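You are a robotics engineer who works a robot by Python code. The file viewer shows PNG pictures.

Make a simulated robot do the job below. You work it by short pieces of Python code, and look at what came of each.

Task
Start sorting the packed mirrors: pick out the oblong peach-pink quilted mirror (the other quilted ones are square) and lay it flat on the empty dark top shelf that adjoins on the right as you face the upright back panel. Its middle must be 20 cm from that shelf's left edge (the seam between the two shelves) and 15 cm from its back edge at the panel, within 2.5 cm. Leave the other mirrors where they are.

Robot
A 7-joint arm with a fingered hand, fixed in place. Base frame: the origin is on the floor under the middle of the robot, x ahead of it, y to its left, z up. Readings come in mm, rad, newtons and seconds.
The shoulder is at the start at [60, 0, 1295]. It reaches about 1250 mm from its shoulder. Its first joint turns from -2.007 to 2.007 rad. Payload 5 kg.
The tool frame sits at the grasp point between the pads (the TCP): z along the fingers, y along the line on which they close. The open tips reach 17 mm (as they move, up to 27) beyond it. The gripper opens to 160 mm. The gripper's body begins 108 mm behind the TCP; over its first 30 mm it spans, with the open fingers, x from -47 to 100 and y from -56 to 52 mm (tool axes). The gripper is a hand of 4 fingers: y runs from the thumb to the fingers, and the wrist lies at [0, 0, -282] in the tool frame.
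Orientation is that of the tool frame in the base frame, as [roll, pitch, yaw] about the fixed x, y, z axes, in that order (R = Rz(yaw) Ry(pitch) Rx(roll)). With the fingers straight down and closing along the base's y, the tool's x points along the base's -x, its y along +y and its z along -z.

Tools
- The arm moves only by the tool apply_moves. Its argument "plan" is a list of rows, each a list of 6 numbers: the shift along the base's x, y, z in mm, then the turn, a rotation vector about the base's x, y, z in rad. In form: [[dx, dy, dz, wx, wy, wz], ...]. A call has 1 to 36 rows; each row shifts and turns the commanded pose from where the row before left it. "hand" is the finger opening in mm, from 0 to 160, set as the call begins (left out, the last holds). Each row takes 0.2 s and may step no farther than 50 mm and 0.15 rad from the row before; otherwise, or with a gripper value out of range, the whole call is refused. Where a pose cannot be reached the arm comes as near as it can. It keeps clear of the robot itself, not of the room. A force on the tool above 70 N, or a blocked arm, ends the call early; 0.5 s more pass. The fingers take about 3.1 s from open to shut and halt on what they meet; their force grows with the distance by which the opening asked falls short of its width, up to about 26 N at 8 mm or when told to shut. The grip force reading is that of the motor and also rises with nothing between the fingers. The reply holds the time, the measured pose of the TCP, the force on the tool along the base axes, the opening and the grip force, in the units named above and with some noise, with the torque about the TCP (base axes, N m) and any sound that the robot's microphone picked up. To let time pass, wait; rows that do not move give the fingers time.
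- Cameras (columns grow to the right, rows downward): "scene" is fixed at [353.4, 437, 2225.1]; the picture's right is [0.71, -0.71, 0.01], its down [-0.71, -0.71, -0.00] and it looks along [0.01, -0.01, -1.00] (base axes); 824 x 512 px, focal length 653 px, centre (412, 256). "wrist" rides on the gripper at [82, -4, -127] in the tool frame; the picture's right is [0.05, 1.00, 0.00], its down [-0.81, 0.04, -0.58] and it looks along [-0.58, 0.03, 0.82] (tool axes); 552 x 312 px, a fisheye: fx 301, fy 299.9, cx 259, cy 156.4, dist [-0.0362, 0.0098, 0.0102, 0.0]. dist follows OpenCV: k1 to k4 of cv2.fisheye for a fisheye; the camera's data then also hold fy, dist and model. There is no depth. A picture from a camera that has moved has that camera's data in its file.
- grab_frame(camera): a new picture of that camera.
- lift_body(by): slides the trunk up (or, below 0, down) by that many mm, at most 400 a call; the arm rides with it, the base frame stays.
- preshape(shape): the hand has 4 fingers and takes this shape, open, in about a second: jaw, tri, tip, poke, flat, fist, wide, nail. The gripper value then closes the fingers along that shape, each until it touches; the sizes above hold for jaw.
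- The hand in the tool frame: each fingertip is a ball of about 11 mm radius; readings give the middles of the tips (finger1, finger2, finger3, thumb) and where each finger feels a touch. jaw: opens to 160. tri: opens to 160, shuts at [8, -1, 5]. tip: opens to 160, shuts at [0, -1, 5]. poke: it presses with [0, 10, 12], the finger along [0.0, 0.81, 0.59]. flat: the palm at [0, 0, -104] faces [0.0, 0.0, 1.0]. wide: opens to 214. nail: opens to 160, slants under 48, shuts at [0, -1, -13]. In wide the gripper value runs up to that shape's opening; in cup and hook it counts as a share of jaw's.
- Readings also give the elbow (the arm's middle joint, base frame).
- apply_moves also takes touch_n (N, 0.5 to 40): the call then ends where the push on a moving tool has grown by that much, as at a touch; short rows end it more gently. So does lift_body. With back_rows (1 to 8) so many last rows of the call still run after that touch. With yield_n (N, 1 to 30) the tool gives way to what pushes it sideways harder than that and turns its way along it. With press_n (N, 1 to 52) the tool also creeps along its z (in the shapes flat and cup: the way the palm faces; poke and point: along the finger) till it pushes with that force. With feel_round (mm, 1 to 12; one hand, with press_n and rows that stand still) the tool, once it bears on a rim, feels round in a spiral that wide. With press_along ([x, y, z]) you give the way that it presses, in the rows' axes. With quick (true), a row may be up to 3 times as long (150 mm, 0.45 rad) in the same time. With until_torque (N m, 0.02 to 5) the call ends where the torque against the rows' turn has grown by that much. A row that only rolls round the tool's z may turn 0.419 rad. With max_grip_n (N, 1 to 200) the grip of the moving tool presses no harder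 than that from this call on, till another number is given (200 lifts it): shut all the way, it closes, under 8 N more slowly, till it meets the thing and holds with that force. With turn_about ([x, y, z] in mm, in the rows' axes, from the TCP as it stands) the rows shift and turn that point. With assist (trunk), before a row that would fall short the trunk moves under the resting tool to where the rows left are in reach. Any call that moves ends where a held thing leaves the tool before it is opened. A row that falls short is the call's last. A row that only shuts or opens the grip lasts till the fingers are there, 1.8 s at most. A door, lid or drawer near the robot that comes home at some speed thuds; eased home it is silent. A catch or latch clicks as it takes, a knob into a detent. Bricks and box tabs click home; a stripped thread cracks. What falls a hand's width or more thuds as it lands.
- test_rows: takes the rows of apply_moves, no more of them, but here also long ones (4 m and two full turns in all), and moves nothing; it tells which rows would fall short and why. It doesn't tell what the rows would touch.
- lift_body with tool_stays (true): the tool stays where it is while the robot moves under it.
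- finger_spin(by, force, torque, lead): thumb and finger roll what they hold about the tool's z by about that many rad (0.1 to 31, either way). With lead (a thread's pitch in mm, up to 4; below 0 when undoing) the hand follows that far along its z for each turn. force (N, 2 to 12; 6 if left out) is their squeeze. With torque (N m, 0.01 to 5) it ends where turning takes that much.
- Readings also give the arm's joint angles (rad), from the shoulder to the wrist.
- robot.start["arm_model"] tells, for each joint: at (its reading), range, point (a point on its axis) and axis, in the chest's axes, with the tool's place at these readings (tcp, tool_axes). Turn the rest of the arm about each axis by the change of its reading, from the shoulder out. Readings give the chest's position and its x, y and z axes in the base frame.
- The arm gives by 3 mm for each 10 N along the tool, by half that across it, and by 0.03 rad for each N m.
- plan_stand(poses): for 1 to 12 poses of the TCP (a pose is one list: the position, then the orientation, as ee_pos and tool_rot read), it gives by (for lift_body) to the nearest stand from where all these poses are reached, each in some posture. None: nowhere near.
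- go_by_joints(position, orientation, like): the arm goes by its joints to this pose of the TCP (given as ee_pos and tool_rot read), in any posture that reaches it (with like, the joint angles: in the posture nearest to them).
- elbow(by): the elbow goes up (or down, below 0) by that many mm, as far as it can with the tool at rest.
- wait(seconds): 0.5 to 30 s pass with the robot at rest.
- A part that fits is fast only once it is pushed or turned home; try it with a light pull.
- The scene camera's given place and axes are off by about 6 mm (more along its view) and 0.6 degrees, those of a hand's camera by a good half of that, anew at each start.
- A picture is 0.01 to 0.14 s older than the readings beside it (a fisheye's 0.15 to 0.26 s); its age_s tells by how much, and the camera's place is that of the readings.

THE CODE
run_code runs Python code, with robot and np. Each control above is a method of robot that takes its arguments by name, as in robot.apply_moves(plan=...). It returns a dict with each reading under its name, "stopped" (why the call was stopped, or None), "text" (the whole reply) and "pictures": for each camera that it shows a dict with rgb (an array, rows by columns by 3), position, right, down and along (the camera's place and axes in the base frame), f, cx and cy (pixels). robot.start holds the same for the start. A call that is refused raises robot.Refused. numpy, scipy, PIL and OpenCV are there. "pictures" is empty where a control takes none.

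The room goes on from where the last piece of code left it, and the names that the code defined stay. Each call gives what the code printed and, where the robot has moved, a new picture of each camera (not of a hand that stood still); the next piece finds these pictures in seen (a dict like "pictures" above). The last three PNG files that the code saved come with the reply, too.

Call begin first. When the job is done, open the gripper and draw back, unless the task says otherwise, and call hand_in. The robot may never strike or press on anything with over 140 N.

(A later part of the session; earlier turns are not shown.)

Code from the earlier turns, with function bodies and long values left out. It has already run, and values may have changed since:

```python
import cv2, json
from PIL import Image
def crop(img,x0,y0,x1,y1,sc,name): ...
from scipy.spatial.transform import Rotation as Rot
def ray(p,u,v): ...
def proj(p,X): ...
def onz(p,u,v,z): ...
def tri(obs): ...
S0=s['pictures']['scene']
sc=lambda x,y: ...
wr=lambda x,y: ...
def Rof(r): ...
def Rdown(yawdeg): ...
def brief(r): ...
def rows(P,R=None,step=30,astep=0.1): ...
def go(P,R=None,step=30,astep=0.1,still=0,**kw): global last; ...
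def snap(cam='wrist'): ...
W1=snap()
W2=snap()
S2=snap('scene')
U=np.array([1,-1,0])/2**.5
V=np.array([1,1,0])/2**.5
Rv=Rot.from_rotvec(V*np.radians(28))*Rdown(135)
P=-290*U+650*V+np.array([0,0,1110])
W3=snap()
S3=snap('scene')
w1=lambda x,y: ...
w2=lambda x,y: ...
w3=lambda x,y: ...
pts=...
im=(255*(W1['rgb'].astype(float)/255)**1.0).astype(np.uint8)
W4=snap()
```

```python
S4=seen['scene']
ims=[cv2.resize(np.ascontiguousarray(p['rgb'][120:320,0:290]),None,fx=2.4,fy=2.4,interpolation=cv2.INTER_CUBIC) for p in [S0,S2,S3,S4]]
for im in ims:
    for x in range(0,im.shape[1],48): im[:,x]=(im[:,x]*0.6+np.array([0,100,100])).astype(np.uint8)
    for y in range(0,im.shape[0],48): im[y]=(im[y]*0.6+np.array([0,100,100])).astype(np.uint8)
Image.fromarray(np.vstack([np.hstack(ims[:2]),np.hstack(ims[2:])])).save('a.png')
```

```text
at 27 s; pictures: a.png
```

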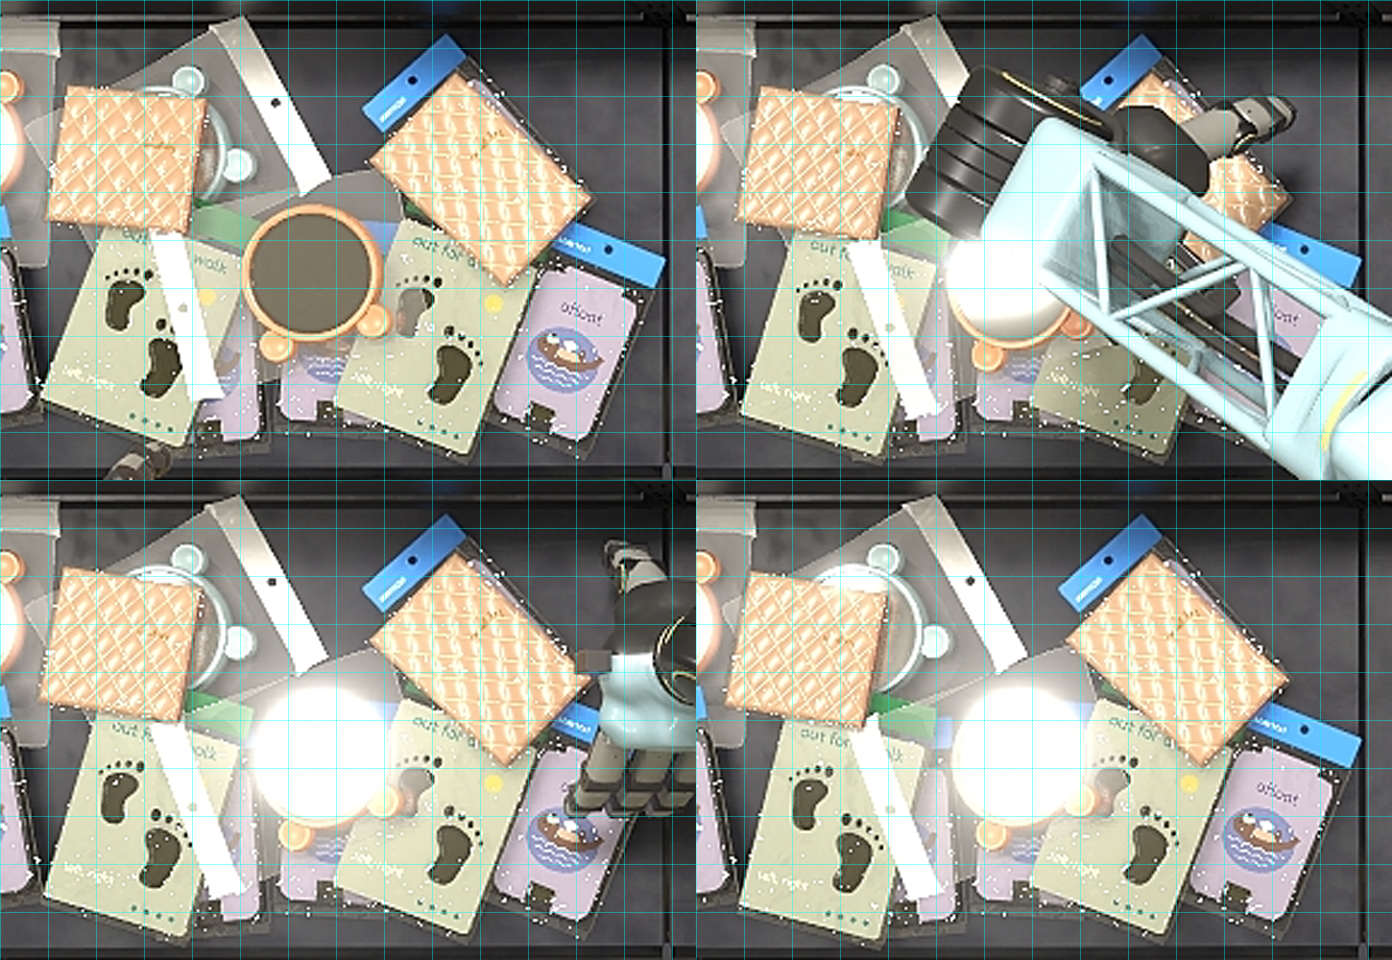

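```python
go(-100*U+640*V+np.array([0,0,1032]),Rdown(90),hand=150,still=1)
r=robot.apply_moves(plan=[[0,0,-2,0,0,0]]*14,touch_n=2.0); last=r; brief(r)
r=robot.wait(seconds=0.5); last=r; brief(r)
go(np.array(last['ee_pos'])+[0,0,80],Rdown(90),hand=160)
g=lambda p:(255*(p['rgb']/255.)**0.5).astype(np.uint8)
tiles=[]
for p in [W1,W2,W3,W4]:
    c=proj(p,[351,771,999]);print(c)
    x0,y0=int(c[0])-30,int(c[1])-30
    print(x0,y0)
    tiles.append(cv2.resize(np.ascontiguousarray(g(p)[y0:y0+60,x0:x0+60]),None,fx=8,fy=8,interpolation=cv2.INTER_CUBIC))
Image.fromarray(np.vstack([np.hstack(tiles[:2]),np.hstack(tiles[2:])])).save('a.png')
```

```text
stopped None | time 28.2 | ee_pos [381.4, 523.1, 1031.9] | tool_rot [-3.14, 0.003, -1.575] | contact_force [-0.1, -0.7, 1.1] | moment [0.0, 0.05, 0.02] | opening 148.1 | grip_force 0.1 | fingertips [[30.4, 87.0, 5.8], [-0.1, 85.4, 5.8], [-30.2, 85.0, 7.5], [-0.2, -85.8, 5.4]] | joint angles [-0.485, 0.744, 0.696, 1.944, -0.721, 0.716, -1.518] | elbow [366.2, 192.0, 1637.0] | 
stopped stopped in row 10: the force on the tool changed by as much as was asked; the commanded pose now lies on the row's line, as far along as the tool got | time 30.6 | ee_pos [381.4, 523.9, 1016.9] | tool_rot [3.141, 0.003, -1.575] | contact_force [-0.3, 1.1, 1.0] | moment [0.04, 0.04, -0.04] | opening 149.8 | grip_force 0.0 | fingertips [[30.4, 87.0, 5.8], [-0.1, 85.4, 5.8], [-30.5, 84.5, 6.1], [-0.3, -87.9, 3.4]] | joint angles [-0.499, 0.766, 0.675, 1.944, -0.74, 0.695, -1.504] | elbow [372.9, 197.6, 1630.0] | 
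stopped None | time 31.1 | ee_pos [381.0, 523.6, 1016.8] | tool_rot [-3.14, 0.003, -1.575] | contact_force [1.4, -0.6, 0.2] | moment [0.01, 0.09, 0.02] | opening 149.8 | grip_force 0.1 | fingertips [[30.4, 87.0, 5.8], [-0.1, 85.4, 5.8], [-30.1, 85.4, 5.1], [-0.3, -87.9, 3.4]] | joint angles [-0.499, 0.766, 0.675, 1.946, -0.74, 0.693, -1.503] | elbow [370.5, 200.1, 1632.6] | 
>> touch: [[29.6, 85.7, 15.2], -, -, -]
stopped None | time 32.4 | ee_pos [379.6, 523.2, 1097.3] | tool_rot [3.138, -0.002, -1.565] | contact_force [-1.0, -0.5, -0.1] | moment [0.0, -0.03, -0.03] | opening 160.0 | grip_force 0.0 | fingertips [[30.7, 90.2, 5.4], [0.4, 91.2, 5.7], [-29.9, 90.3, 6.7], [0.1, -92.8, 4.4]] | joint angles [-0.422, 0.663, 0.782, 1.927, -0.632, 0.819, -1.595] | elbow [349.4, 163.6, 1665.5] | 
[251.  247.7]
221 217
[80.6 99.6]
50 69
[51.4 33.3]
21 3
[251.5 255.4]
221 225
at 32 s; pictures: scene, wrist, a.png
```

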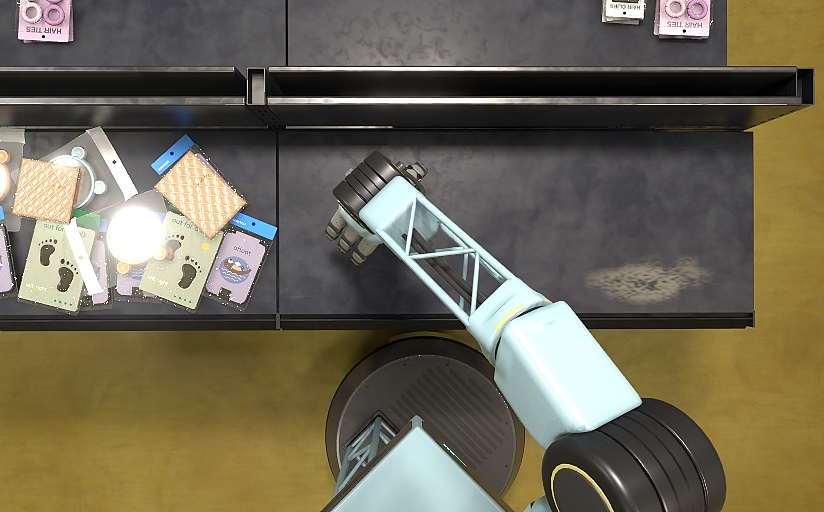

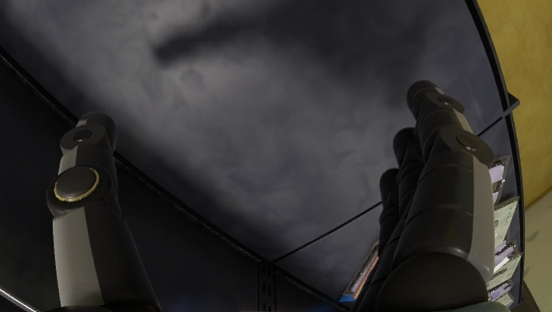

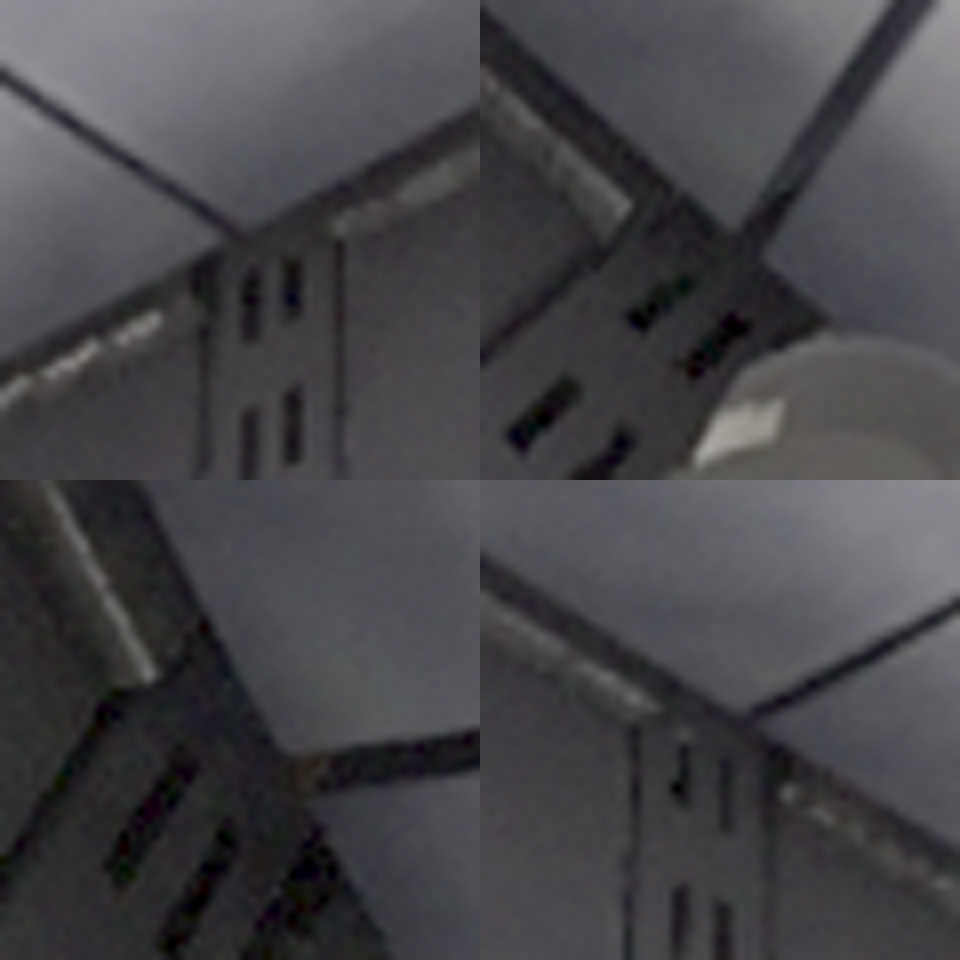

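```python
t=lambda p,x0,y0,x,y:(p,x0+(x+.5)/8-.5,y0+(y+.5)/8-.5)
obs=[t(W1,221,217,243,238),t(W2,50,69,262,243),t(W3,21,3,288,298),t(W4,221,225,268,238)]
X,e=tri(obs);print('seam back',X,e,X@U,X@V)
for o in obs+[sc(1109,165)]:
    Y=onz(*o,1000);print(Y,Y@U,Y@V)
for n,o in [('front scene',sc(1112,897)),('front W0',wr(68,520)),('front W4',(W4,1212/2.5,264/2.5)),('backright',(S0,752,131.5)),('frontright',(S0,753,312))]:
    Y=onz(*o,1000);print(n,Y,round(Y@U,1),round(Y@V,1))
c6=lambda p,x0,y0,x,y:(p,x0+(x+.5)/6-.5,y0+(y+.5)/6-.5)
print('hdr start',onz(*c6(W1,175,70,1083,282),1005),onz(*c6(W1,175,70,962,688),1005),onz(*c6(W2,180,25,125,922),1005))
print('purple corner',tri([c6(W2,180,25,118,918),c6(W3,130,80,65,410)]))
print('purple near corner',onz(*c6(W3,130,80,620,88),1001))
print('film C',tri([c6(W2,180,25,108,90),c6(W3,130,80,668,72)]))
print('film D',tri([c6(W2,180,25,868,118),c6(W3,130,80,1170,478)]))
print('film A',tri([c6(W2,180,25,765,975),c6(W1,175,70,1075,190)]))
print('green corner',onz(*c6(W2,180,25,655,65),1018),'green hdr',onz(*c6(W2,180,25,597,68),1013))
```

```text
seam back [ 346.7  770.3 1000. ] [0.5, 1.1, 2.6, 2.2] -299.53760071107166 789.8737076258643
[ 346.4  770.8 1000. ] -300.103353775078 789.9662283106409
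[ 347.9  769.8 1000. ] -298.39526355654795 790.3343073825765
[ 345.2  773.5 1000. ] -302.85342792297183 791.0154179259279
[ 347.7  767.  1000. ] -296.4498242311791 788.2352156658665
[ 351.8  773.9 1000. ] -298.4694841746974 795.9597732940923
front scene [ 110.7  530.4 1000. ] -296.8 453.4
front W0 [ 104.3  530.5 1000. ] -301.4 448.9
front W4 [ 109.1  530.8 1000. ] -298.2 452.5
backright [ 985.4  141.8 1000. ] 596.5 797.0
frontright [ 745.6 -100.2 1000. ] 598.1 456.3
hdr start [ 135.5  865.3 1005. ] [ 222.7  861.7 1005. ] [ 225.   861.1 1005. ]
purple corner (array([ 225. ,  857.3, 1007.1]), [1.1, 1.1])
purple near corner [ 214.  731. 1001.]
film C (array([ 220.4,  713.3, 1011.3]), [1.5, 1.5])
film D (array([ 121.8,  708.9, 1026.5]), [1.9, 1.9])
film A (array([ 113.4,  855.5, 1018.7]), [0.2, 0.2])
green corner [ 147.6  704.5 1018. ] green hdr [ 154.7  706.5 1013. ]
at 32 s; pictures: none, as the robot has not moved
```

```python
Rg=Rdown(2)
print(robot.test_rows(plan=rows([164,765,1105],Rg))['text'])
go([164,765,1105],Rg,step=40,astep=0.13,hand=160)
go([164,785,1062],Rg,step=12,still=2)
W6=snap()
crop(W6['rgb'],0,0,552,312,2.5,'a.png')
for n,X in dict(A=[117,853.5,1020.8],B=[209.4,855.1,1015.7],C=[214.7,714.7,1018.9],D=[121.4,711.8,1025.2]).items(): print(n,proj(W6,X)*2.5)
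```

```text
every row is in reach
fingertips at the last pose, as now bent (base frame): [[132.0, 855.0, 1099.0], [162.0, 856.0, 1099.0], [192.0, 857.0, 1098.0], [168.0, 672.0, 1101.0]]
stopped None | time 35.2 | ee_pos [166.3, 763.7, 1103.3] | tool_rot [-3.138, -0.005, -3.112] | contact_force [0.2, -0.4, -0.2] | moment [0.01, 0.03, -0.05] | opening 160.0 | grip_force 0.0 | fingertips [[30.7, 90.2, 5.4], [0.4, 91.2, 5.7], [-29.9, 90.3, 6.7], [0.1, -92.8, 4.4]] | joint angles [-1.189, 0.801, 0.389, 1.442, -0.332, 0.97, 0.063] | elbow [188.5, 365.1, 1615.8] | 
stopped None | time 36.6 | ee_pos [162.1, 784.9, 1063.0] | tool_rot [3.14, 0.003, -3.101] | contact_force [0.2, -0.3, 0.6] | moment [0.03, 0.02, 0.03] | opening 160.0 | grip_force 0.0 | fingertips [[30.7, 90.2, 5.4], [0.4, 91.2, 5.7], [-29.9, 90.3, 6.7], [0.1, -92.8, 4.4]] | joint angles [-1.213, 0.874, 0.374, 1.395, -0.356, 0.937, 0.065] | elbow [188.2, 387.9, 1583.3] | 
A [949.4 133.5]
B [866.7 420.8]
C [400.2 407.4]
D [356.3 102.5]
at 37 s; pictures: scene, wrist, a.png
```

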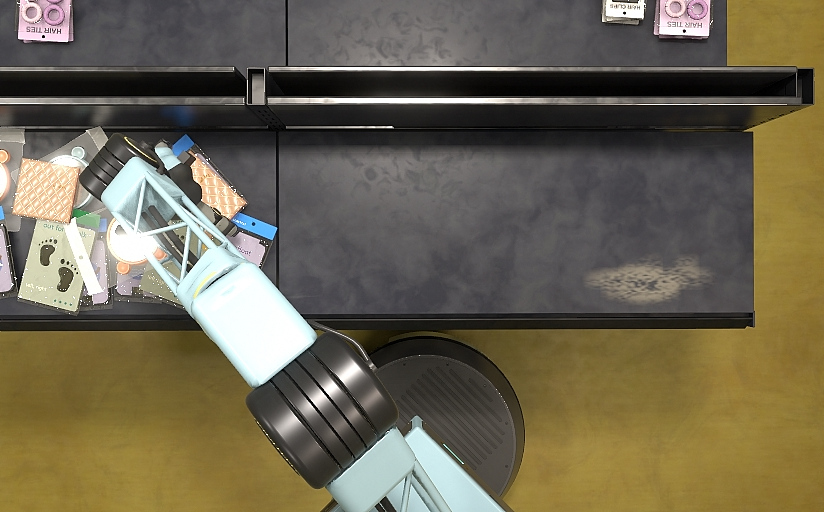

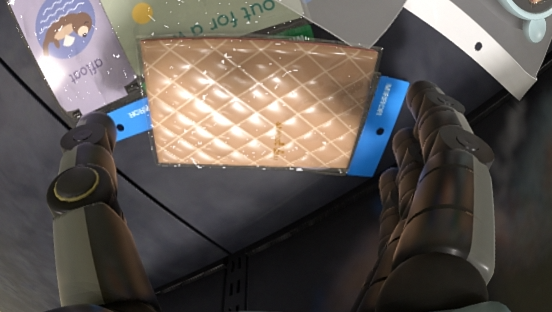

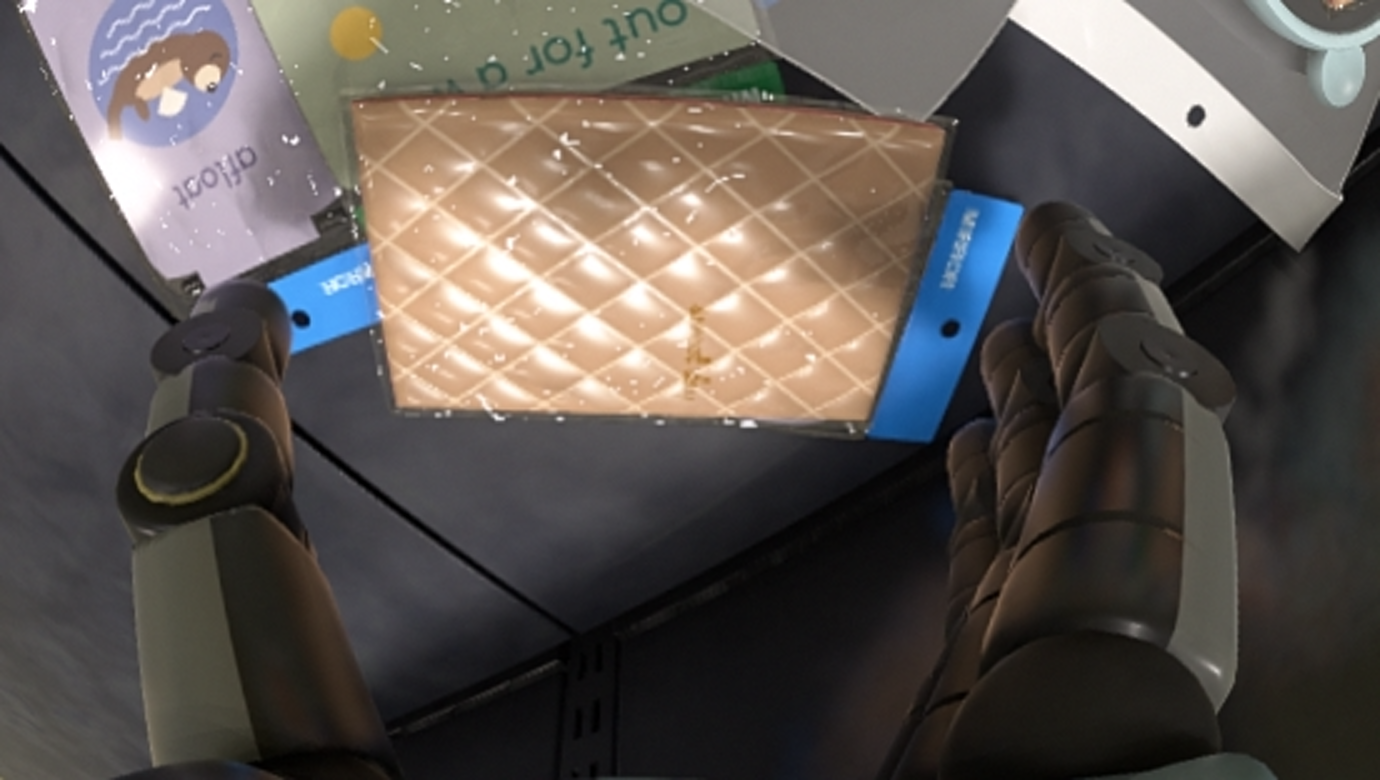

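```python
go([164.5,785.3,1040],Rg,step=8,touch_n=3,still=2)
go([164.5,785.3,1025.8],Rg,step=3,touch_n=2.5,still=2)
W7=snap()
crop(W7['rgb'],0,0,552,312,2.5,'a.png')
```

```text
stopped None | time 38.1 | ee_pos [164.8, 786.8, 1040.6] | tool_rot [3.14, 0.003, -3.109] | contact_force [0.3, -0.2, -0.4] | moment [0.0, -0.01, 0.0] | opening 160.0 | grip_force 0.1 | fingertips [[30.7, 90.2, 5.4], [0.4, 91.2, 5.7], [-29.9, 90.3, 6.7], [0.1, -92.8, 4.4]] | joint angles [-1.218, 0.906, 0.363, 1.389, -0.361, 0.911, 0.075] | elbow [189.5, 393.8, 1571.0] | 
stopped None | time 39.8 | ee_pos [164.4, 784.1, 1025.2] | tool_rot [-3.14, 0.001, -3.104] | contact_force [-0.4, 0.3, 1.1] | moment [-0.05, -0.03, 0.01] | opening 159.9 | grip_force 0.1 | fingertips [[30.7, 90.2, 5.4], [0.4, 91.2, 5.7], [-29.9, 90.3, 6.7], [0.1, -92.8, 4.4]] | joint angles [-1.22, 0.92, 0.358, 1.396, -0.368, 0.894, 0.072] | elbow [188.6, 401.1, 1563.5] | 
>> touch: [-, -, -, [1.0, -93.5, 15.9]]
at 40 s; pictures: scene, wrist, a.png
```

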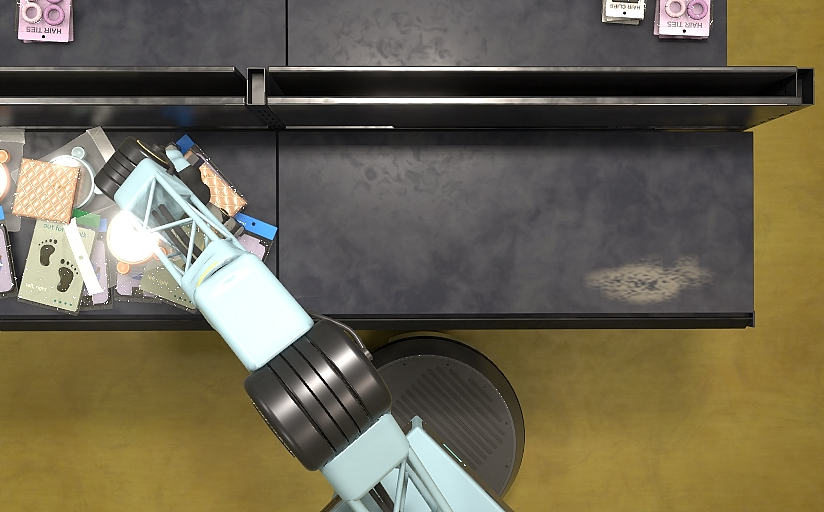

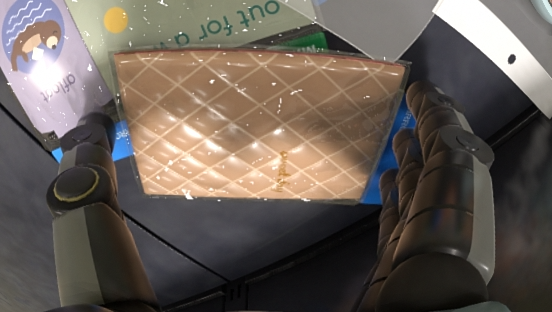

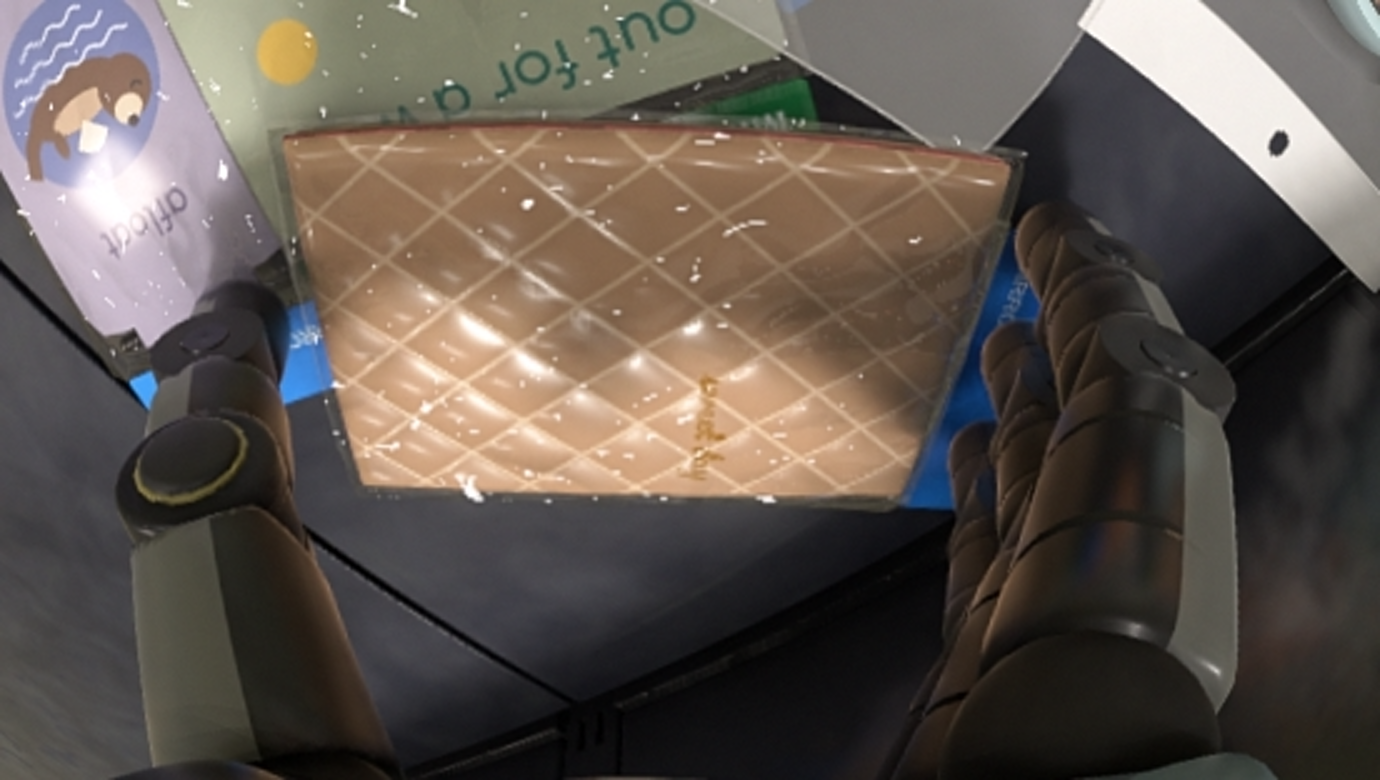

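```python
r=robot.apply_moves(plan=[[0,0.7,1.5,0,0,0],[0]*6]); last=r; brief(r)
r=robot.apply_moves(plan=[[0]*6]*8,hand=125,max_grip_n=10); last=r; brief(r)
W8=snap()
crop(W8['rgb'],0,0,552,312,2.5,'a.png')
```

```text
stopped None | time 40.9 | ee_pos [165.3, 784.2, 1025.4] | tool_rot [-3.14, 0.001, -3.104] | contact_force [-0.5, -0.3, 0.3] | moment [-0.04, 0.01, 0.03] | opening 159.5 | grip_force 0.0 | fingertips [[30.7, 90.2, 5.4], [0.4, 91.2, 5.7], [-29.9, 90.3, 6.7], [0.5, -91.9, 3.9]] | joint angles [-1.22, 0.92, 0.36, 1.393, -0.368, 0.895, 0.07] | elbow [188.6, 401.1, 1563.5] | 
stopped None | time 43.3 | ee_pos [165.3, 784.2, 1025.5] | tool_rot [-3.14, 0.001, -3.104] | contact_force [-1.3, 0.7, 0.2] | moment [-0.03, -0.03, -0.01] | opening 143.4 | grip_force 10.3 | fingertips [[29.6, 80.9, 7.2], [-0.2, 81.0, 7.8], [-29.6, 81.0, 7.2], [-0.7, -83.4, 5.2]] | joint angles [-1.22, 0.92, 0.36, 1.393, -0.368, 0.895, 0.07] | elbow [188.6, 401.1, 1563.5] | 
>> touch: [[29.9, 71.4, 5.7], [0.2, 71.9, 5.7], [-29.7, 72.0, 7.0], [-1.0, -73.7, 2.6]]
at 43 s; pictures: scene, wrist, a.png
```

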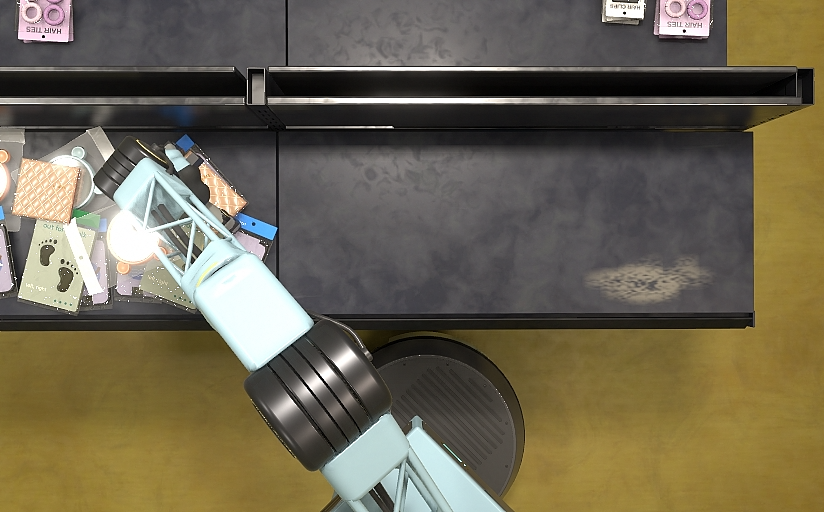

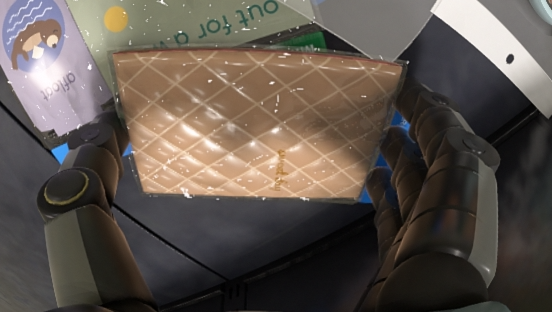

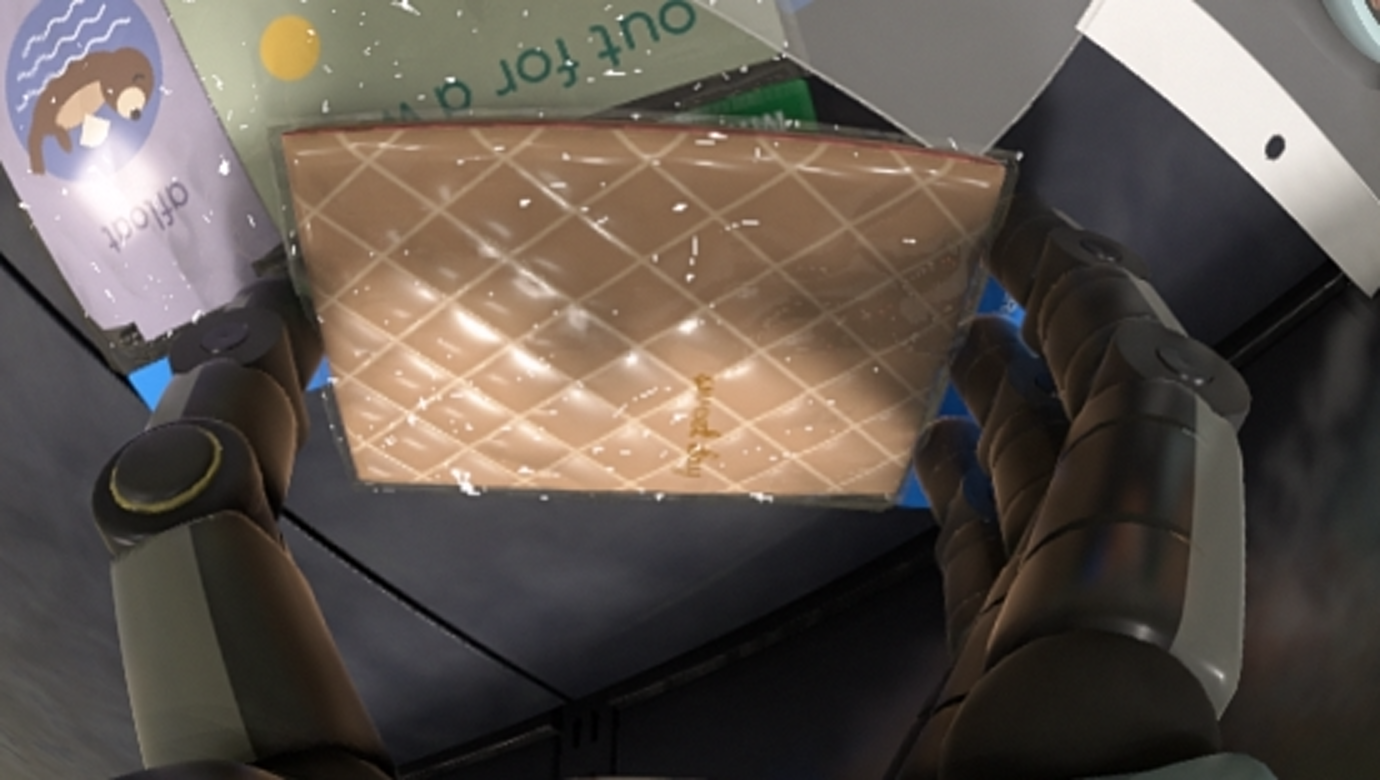

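```python
r=robot.apply_moves(plan=[[0,0,2,0,0,0]]*3+[[0,0,4,0,0,0]]*5+[[0]*6]*2); last=r; brief(r)
W9=snap()
crop(W9['rgb'],0,0,552,312,2.5,'a.png')
```

```text
stopped None | time 45.6 | ee_pos [162.9, 785.1, 1052.7] | tool_rot [3.141, 0.001, -3.104] | contact_force [0.2, -0.3, 0.2] | moment [-0.02, -0.01, 0.02] | opening 143.4 | grip_force 9.9 | fingertips [[29.6, 80.9, 7.2], [-0.2, 81.0, 7.8], [-29.6, 81.0, 7.2], [-0.7, -83.4, 5.2]] | joint angles [-1.215, 0.888, 0.368, 1.393, -0.358, 0.927, 0.065] | elbow [188.6, 391.6, 1577.5] | 
>> touch: [[30.8, 72.6, 5.1], [0.1, 71.4, 5.2], [-29.7, 71.8, 6.8], [-0.3, -72.7, 2.9]]
at 46 s; pictures: scene, wrist, a.png
```

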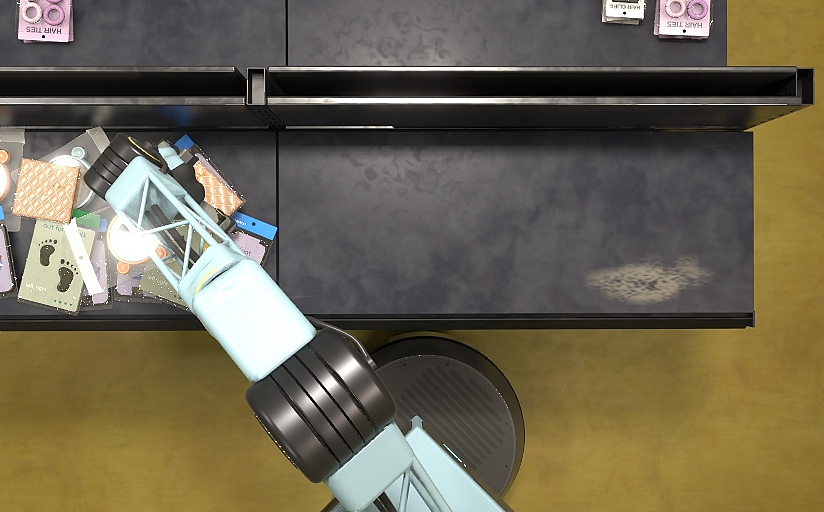

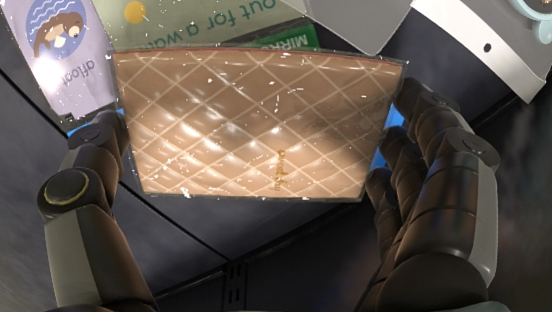

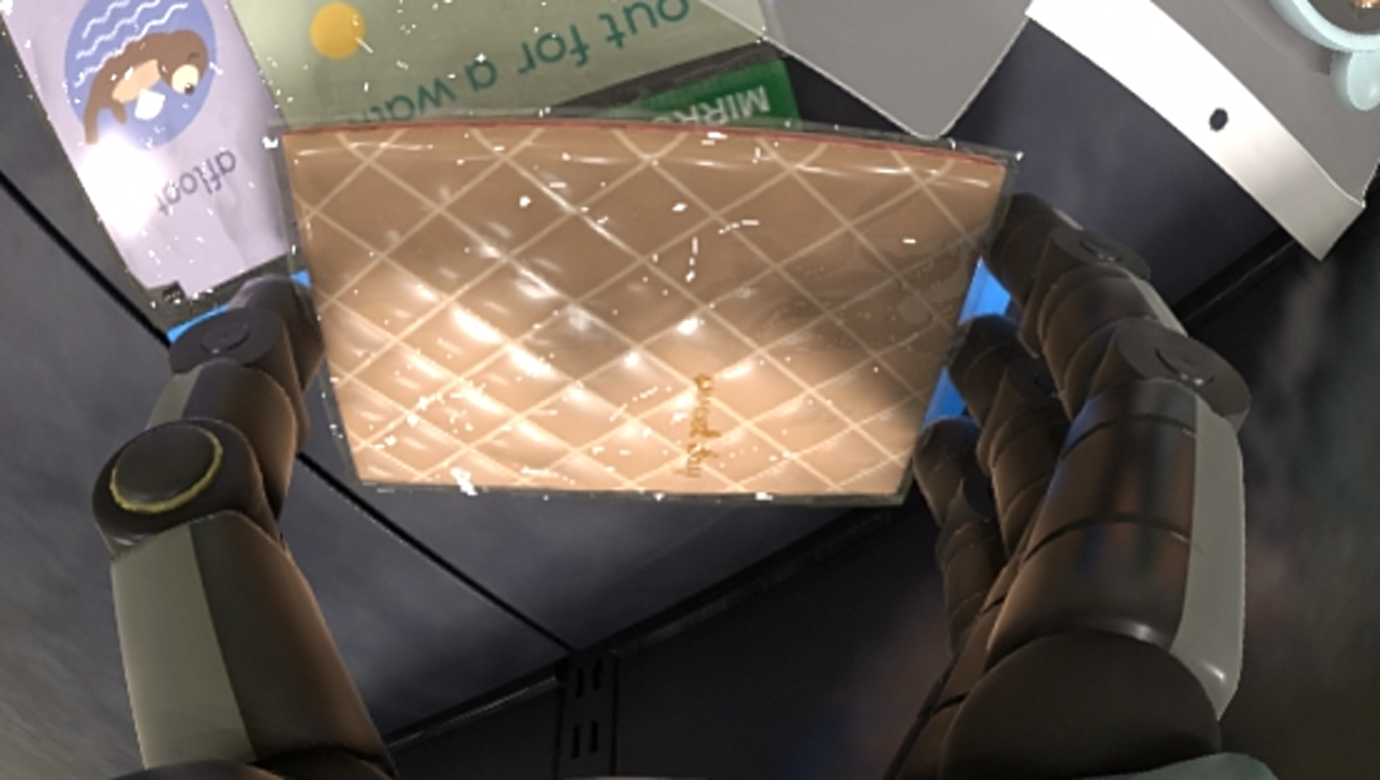

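```python
Rp=Rdown(-45)*Rot.from_euler('x',-0.8,degrees=True)
T=-99.5*U+640*V
go([160,765,1085],Rg,step=8)
print(robot.test_rows(plan=rows(T+[0,0,1075],Rp,step=18))['text'])
go(T+[0,0,1075],Rp,step=18,still=3)
W10=snap();S10=snap('scene')
crop(W10['rgb'],0,0,552,312,2.5,'a.png')
crop(S10['rgb'],0,90,480,340,3,'b.png')
```

```text
stopped None | time 47.2 | ee_pos [161.1, 766.7, 1085.5] | tool_rot [-3.137, -0.005, -3.11] | contact_force [-0.4, -0.2, -1.0] | moment [0.04, -0.03, -0.02] | opening 143.4 | grip_force 9.5 | fingertips [[29.6, 80.9, 7.2], [-0.2, 81.0, 7.8], [-29.6, 81.0, 7.2], [-0.7, -83.4, 5.2]] | joint angles [-1.197, 0.82, 0.382, 1.449, -0.337, 0.944, 0.066] | elbow [188.9, 370.1, 1605.5] | 
>> touch: [[30.2, 72.3, 5.4], [-0.3, 71.7, 5.1], [-29.5, 72.0, 6.9], [0.0, -73.6, 3.4]]
every row is in reach
fingertips at the last pose, as now bent (base frame): [[418.0, 600.0, 1068.0], [439.0, 579.0, 1068.0], [461.0, 558.0, 1068.0], [324.0, 463.0, 1067.0]]
stopped None | time 51.7 | ee_pos [381.8, 520.4, 1073.7] | tool_rot [3.129, 0.001, 2.362] | contact_force [0.6, 0.1, -1.2] | moment [0.0, -0.05, 0.02] | opening 142.8 | grip_force 9.8 | fingertips [[30.1, 79.9, 8.1], [0.3, 79.9, 7.2], [-30.3, 80.6, 6.8], [0.2, -84.3, 5.4]] | joint angles [-0.878, 0.557, 0.176, 1.95, -0.164, 0.637, 0.37] | elbow [244.3, 235.5, 1696.6] | 
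>> touch: [[30.3, 71.6, 4.4], [0.2, 71.4, 5.3], [-29.7, 71.4, 7.2], [-0.3, -73.5, 1.8]]
at 52 s; pictures: scene, wrist, a.png, b.png
```

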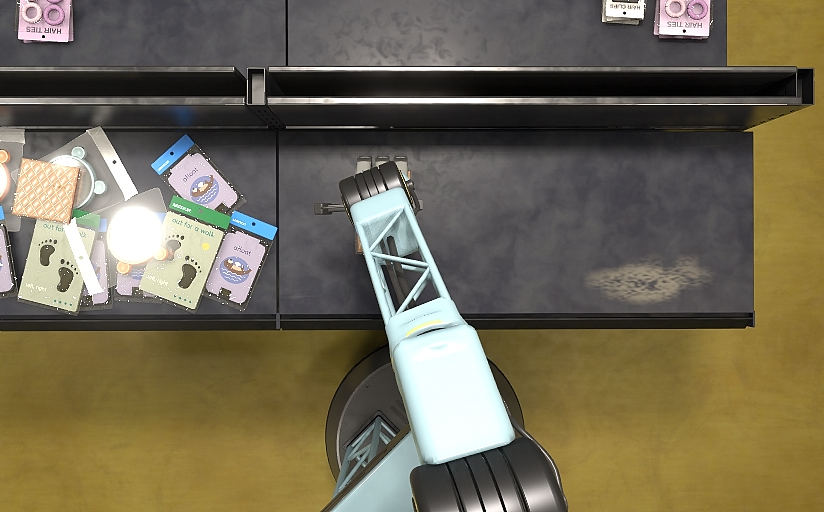

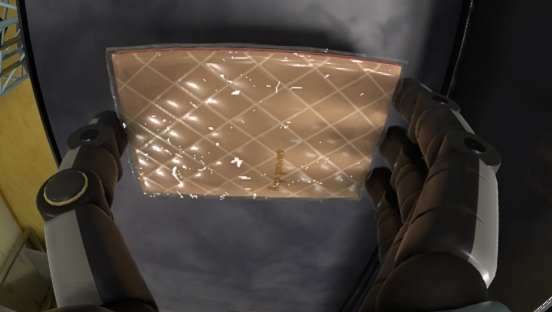

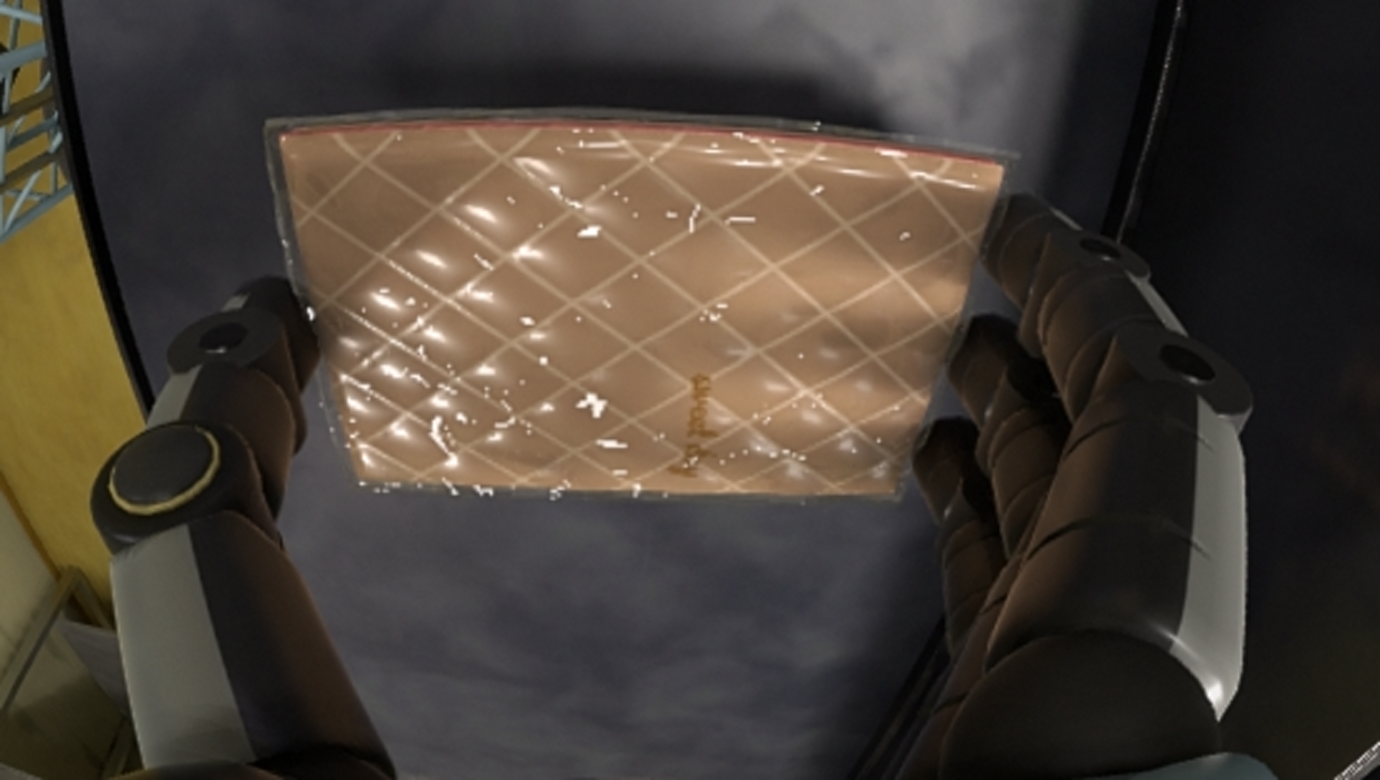

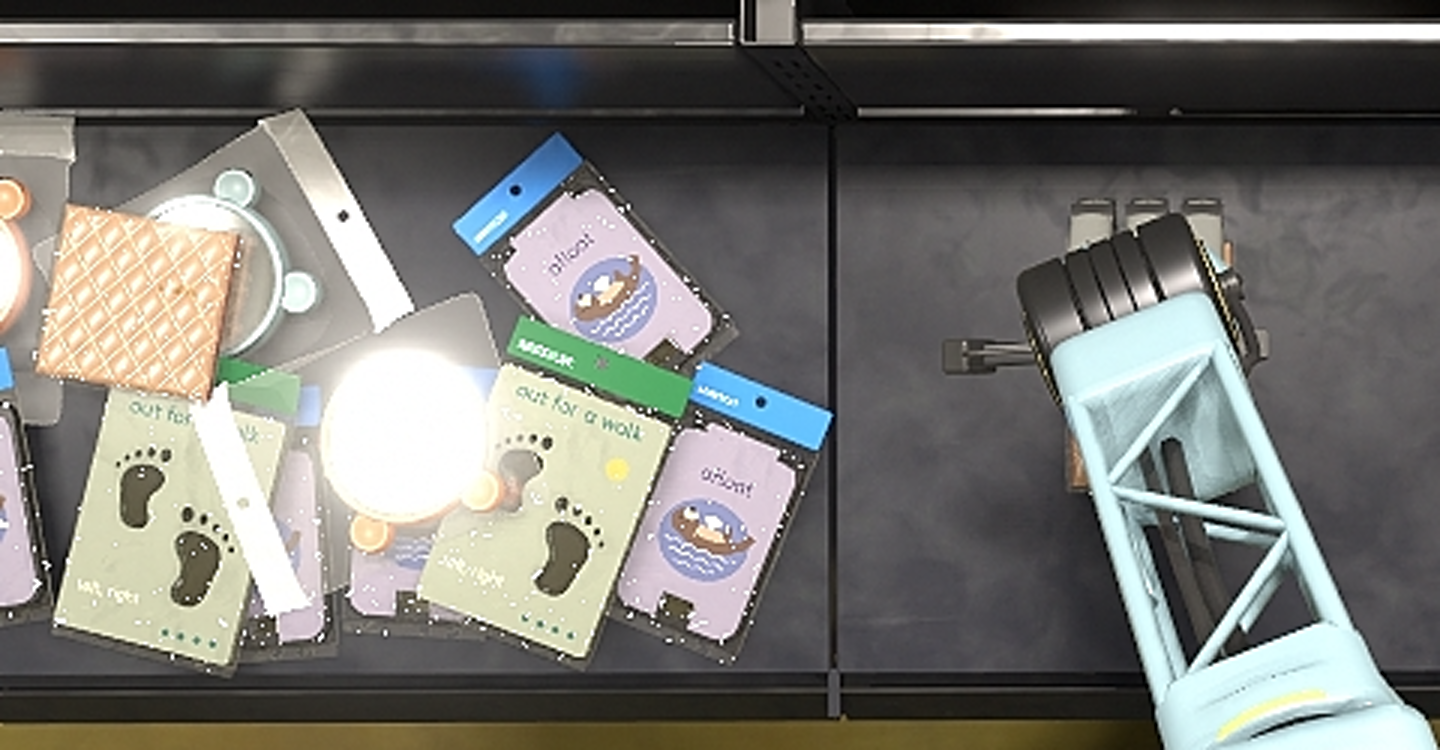

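```python
Tp=T-1.0*U+1.5*V
go(Tp+[0,0,1028],Rp,step=10,still=2)
r=robot.apply_moves(plan=[[0,0,-1.5,0,0,0]]*10,touch_n=2.0); last=r; brief(r)
r=robot.wait(seconds=0.5); last=r; brief(r)
print(np.array(last['ee_pos'])@U,np.array(last['ee_pos'])@V)
```

```text
stopped None | time 53.1 | ee_pos [382.5, 527.5, 1026.8] | tool_rot [3.122, 0.001, 2.354] | contact_force [-0.3, 0.1, -0.3] | moment [0.03, -0.03, 0.02] | opening 142.7 | grip_force 10.3 | fingertips [[30.1, 79.9, 8.1], [0.3, 79.9, 7.2], [-30.3, 80.6, 6.8], [0.2, -84.3, 5.4]] | joint angles [-0.904, 0.632, 0.154, 1.946, -0.185, 0.559, 0.401] | elbow [254.8, 262.0, 1675.9] | 
>> touch: [[30.0, 71.0, 4.6], [0.0, 70.7, 4.7], [-29.1, 71.3, 6.0], [0.3, -73.5, 1.6]]
stopped stopped in row 8: the force on the tool changed by as much as was asked; the commanded pose now lies on the row's line, as far along as the tool got | time 55.3 | ee_pos [382.7, 526.1, 1018.4] | tool_rot [3.125, 0.002, 2.355] | contact_force [0.7, -0.5, 0.2] | moment [-0.09, 0.06, 0.01] | opening 142.5 | grip_force 9.9 | fingertips [[30.1, 79.9, 8.1], [0.3, 79.9, 7.2], [-30.3, 80.6, 6.8], [0.2, -84.3, 5.4]] | joint angles [-0.906, 0.648, 0.15, 1.944, -0.187, 0.546, 0.401] | elbow [261.4, 267.6, 1665.0] | 
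>> touch: [[30.0, 71.0, 5.4], [0.0, 71.1, 4.1], [-30.0, 71.0, 6.3], [-0.7, -75.1, 4.6]]
stopped None | time 55.8 | ee_pos [382.6, 526.1, 1018.5] | tool_rot [3.125, 0.004, 2.355] | contact_force [1.2, -0.8, 0.3] | moment [-0.11, 0.04, 0.01] | opening 142.5 | grip_force 9.6 | fingertips [[30.1, 79.9, 8.1], [0.3, 79.9, 7.2], [-30.3, 80.6, 6.8], [0.2, -84.3, 5.4]] | joint angles [-0.906, 0.648, 0.15, 1.944, -0.187, 0.546, 0.401] | elbow [261.4, 267.6, 1665.0] | 
>> touch: [[30.3, 71.3, 5.1], [-0.8, 70.8, 5.7], [-30.6, 71.1, 6.8], [0.2, -74.9, 4.1]]
-101.46982310026954 642.5479320642157
at 56 s; pictures: scene, wrist
```

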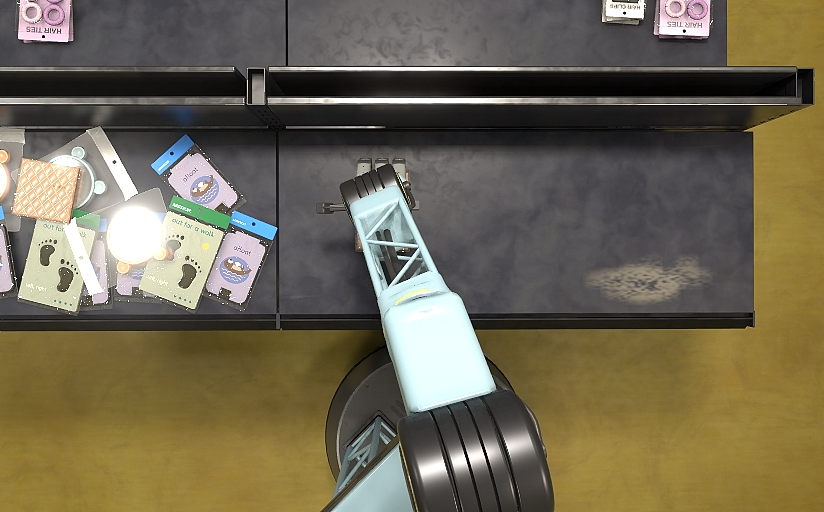

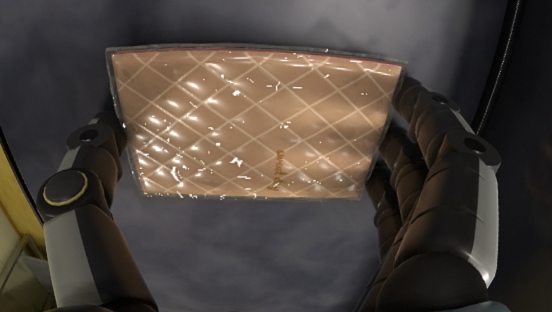

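```python
r=robot.apply_moves(plan=[[0]*6]*4,max_grip_n=2); last=r; brief(r)
r=robot.apply_moves(plan=[[0]*6]*5,hand=160); last=r; brief(r)
r=robot.apply_moves(plan=[[0,0,4,0,0,0]]*4+[[0,0,15,0,0,0]]*6+[[0]*6]*2); last=r; brief(r)
W11=snap()
crop(W11['rgb'],0,0,552,312,2.5,'a.png')
```

```text
stopped None | time 57.0 | ee_pos [382.6, 526.1, 1018.2] | tool_rot [3.125, 0.002, 2.355] | contact_force [0.0, -0.6, -0.9] | moment [-0.05, 0.0, -0.02] | opening 142.0 | grip_force 2.4 | fingertips [[30.4, 80.9, 6.6], [-0.1, 81.7, 7.0], [-30.1, 81.2, 7.3], [-0.3, -85.5, 4.3]] | joint angles [-0.906, 0.648, 0.15, 1.946, -0.187, 0.545, 0.403] | elbow [261.4, 267.6, 1665.0] | 
>> touch: [[30.4, 70.6, 5.0], [0.3, 71.3, 4.9], -, [0.5, -75.7, 5.0]]
stopped None | time 59.2 | ee_pos [382.6, 526.2, 1018.4] | tool_rot [3.122, 0.003, 2.352] | contact_force [0.4, 0.2, 0.1] | moment [-0.03, 0.01, -0.03] | opening 158.5 | grip_force 0.0 | fingertips [[29.5, 91.4, 5.5], [0.2, 90.7, 5.8], [-29.5, 92.0, 5.9], [0.1, -92.4, 4.0]] | joint angles [-0.906, 0.648, 0.148, 1.946, -0.188, 0.543, 0.403] | elbow [260.8, 266.5, 1668.1] | 
stopped None | time 61.8 | ee_pos [383.3, 526.4, 1125.1] | tool_rot [3.122, 0.003, 2.352] | contact_force [0.2, -0.2, -0.5] | moment [-0.01, -0.04, -0.02] | opening 158.5 | grip_force 0.2 | fingertips [[29.5, 91.4, 5.5], [0.2, 90.7, 5.8], [-29.5, 92.0, 5.9], [0.1, -92.4, 4.0]] | joint angles [-0.873, 0.487, 0.19, 1.922, -0.145, 0.726, 0.367] | elbow [224.1, 214.7, 1715.3] |
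at 62 s; pictures: scene, wrist, a.png
```

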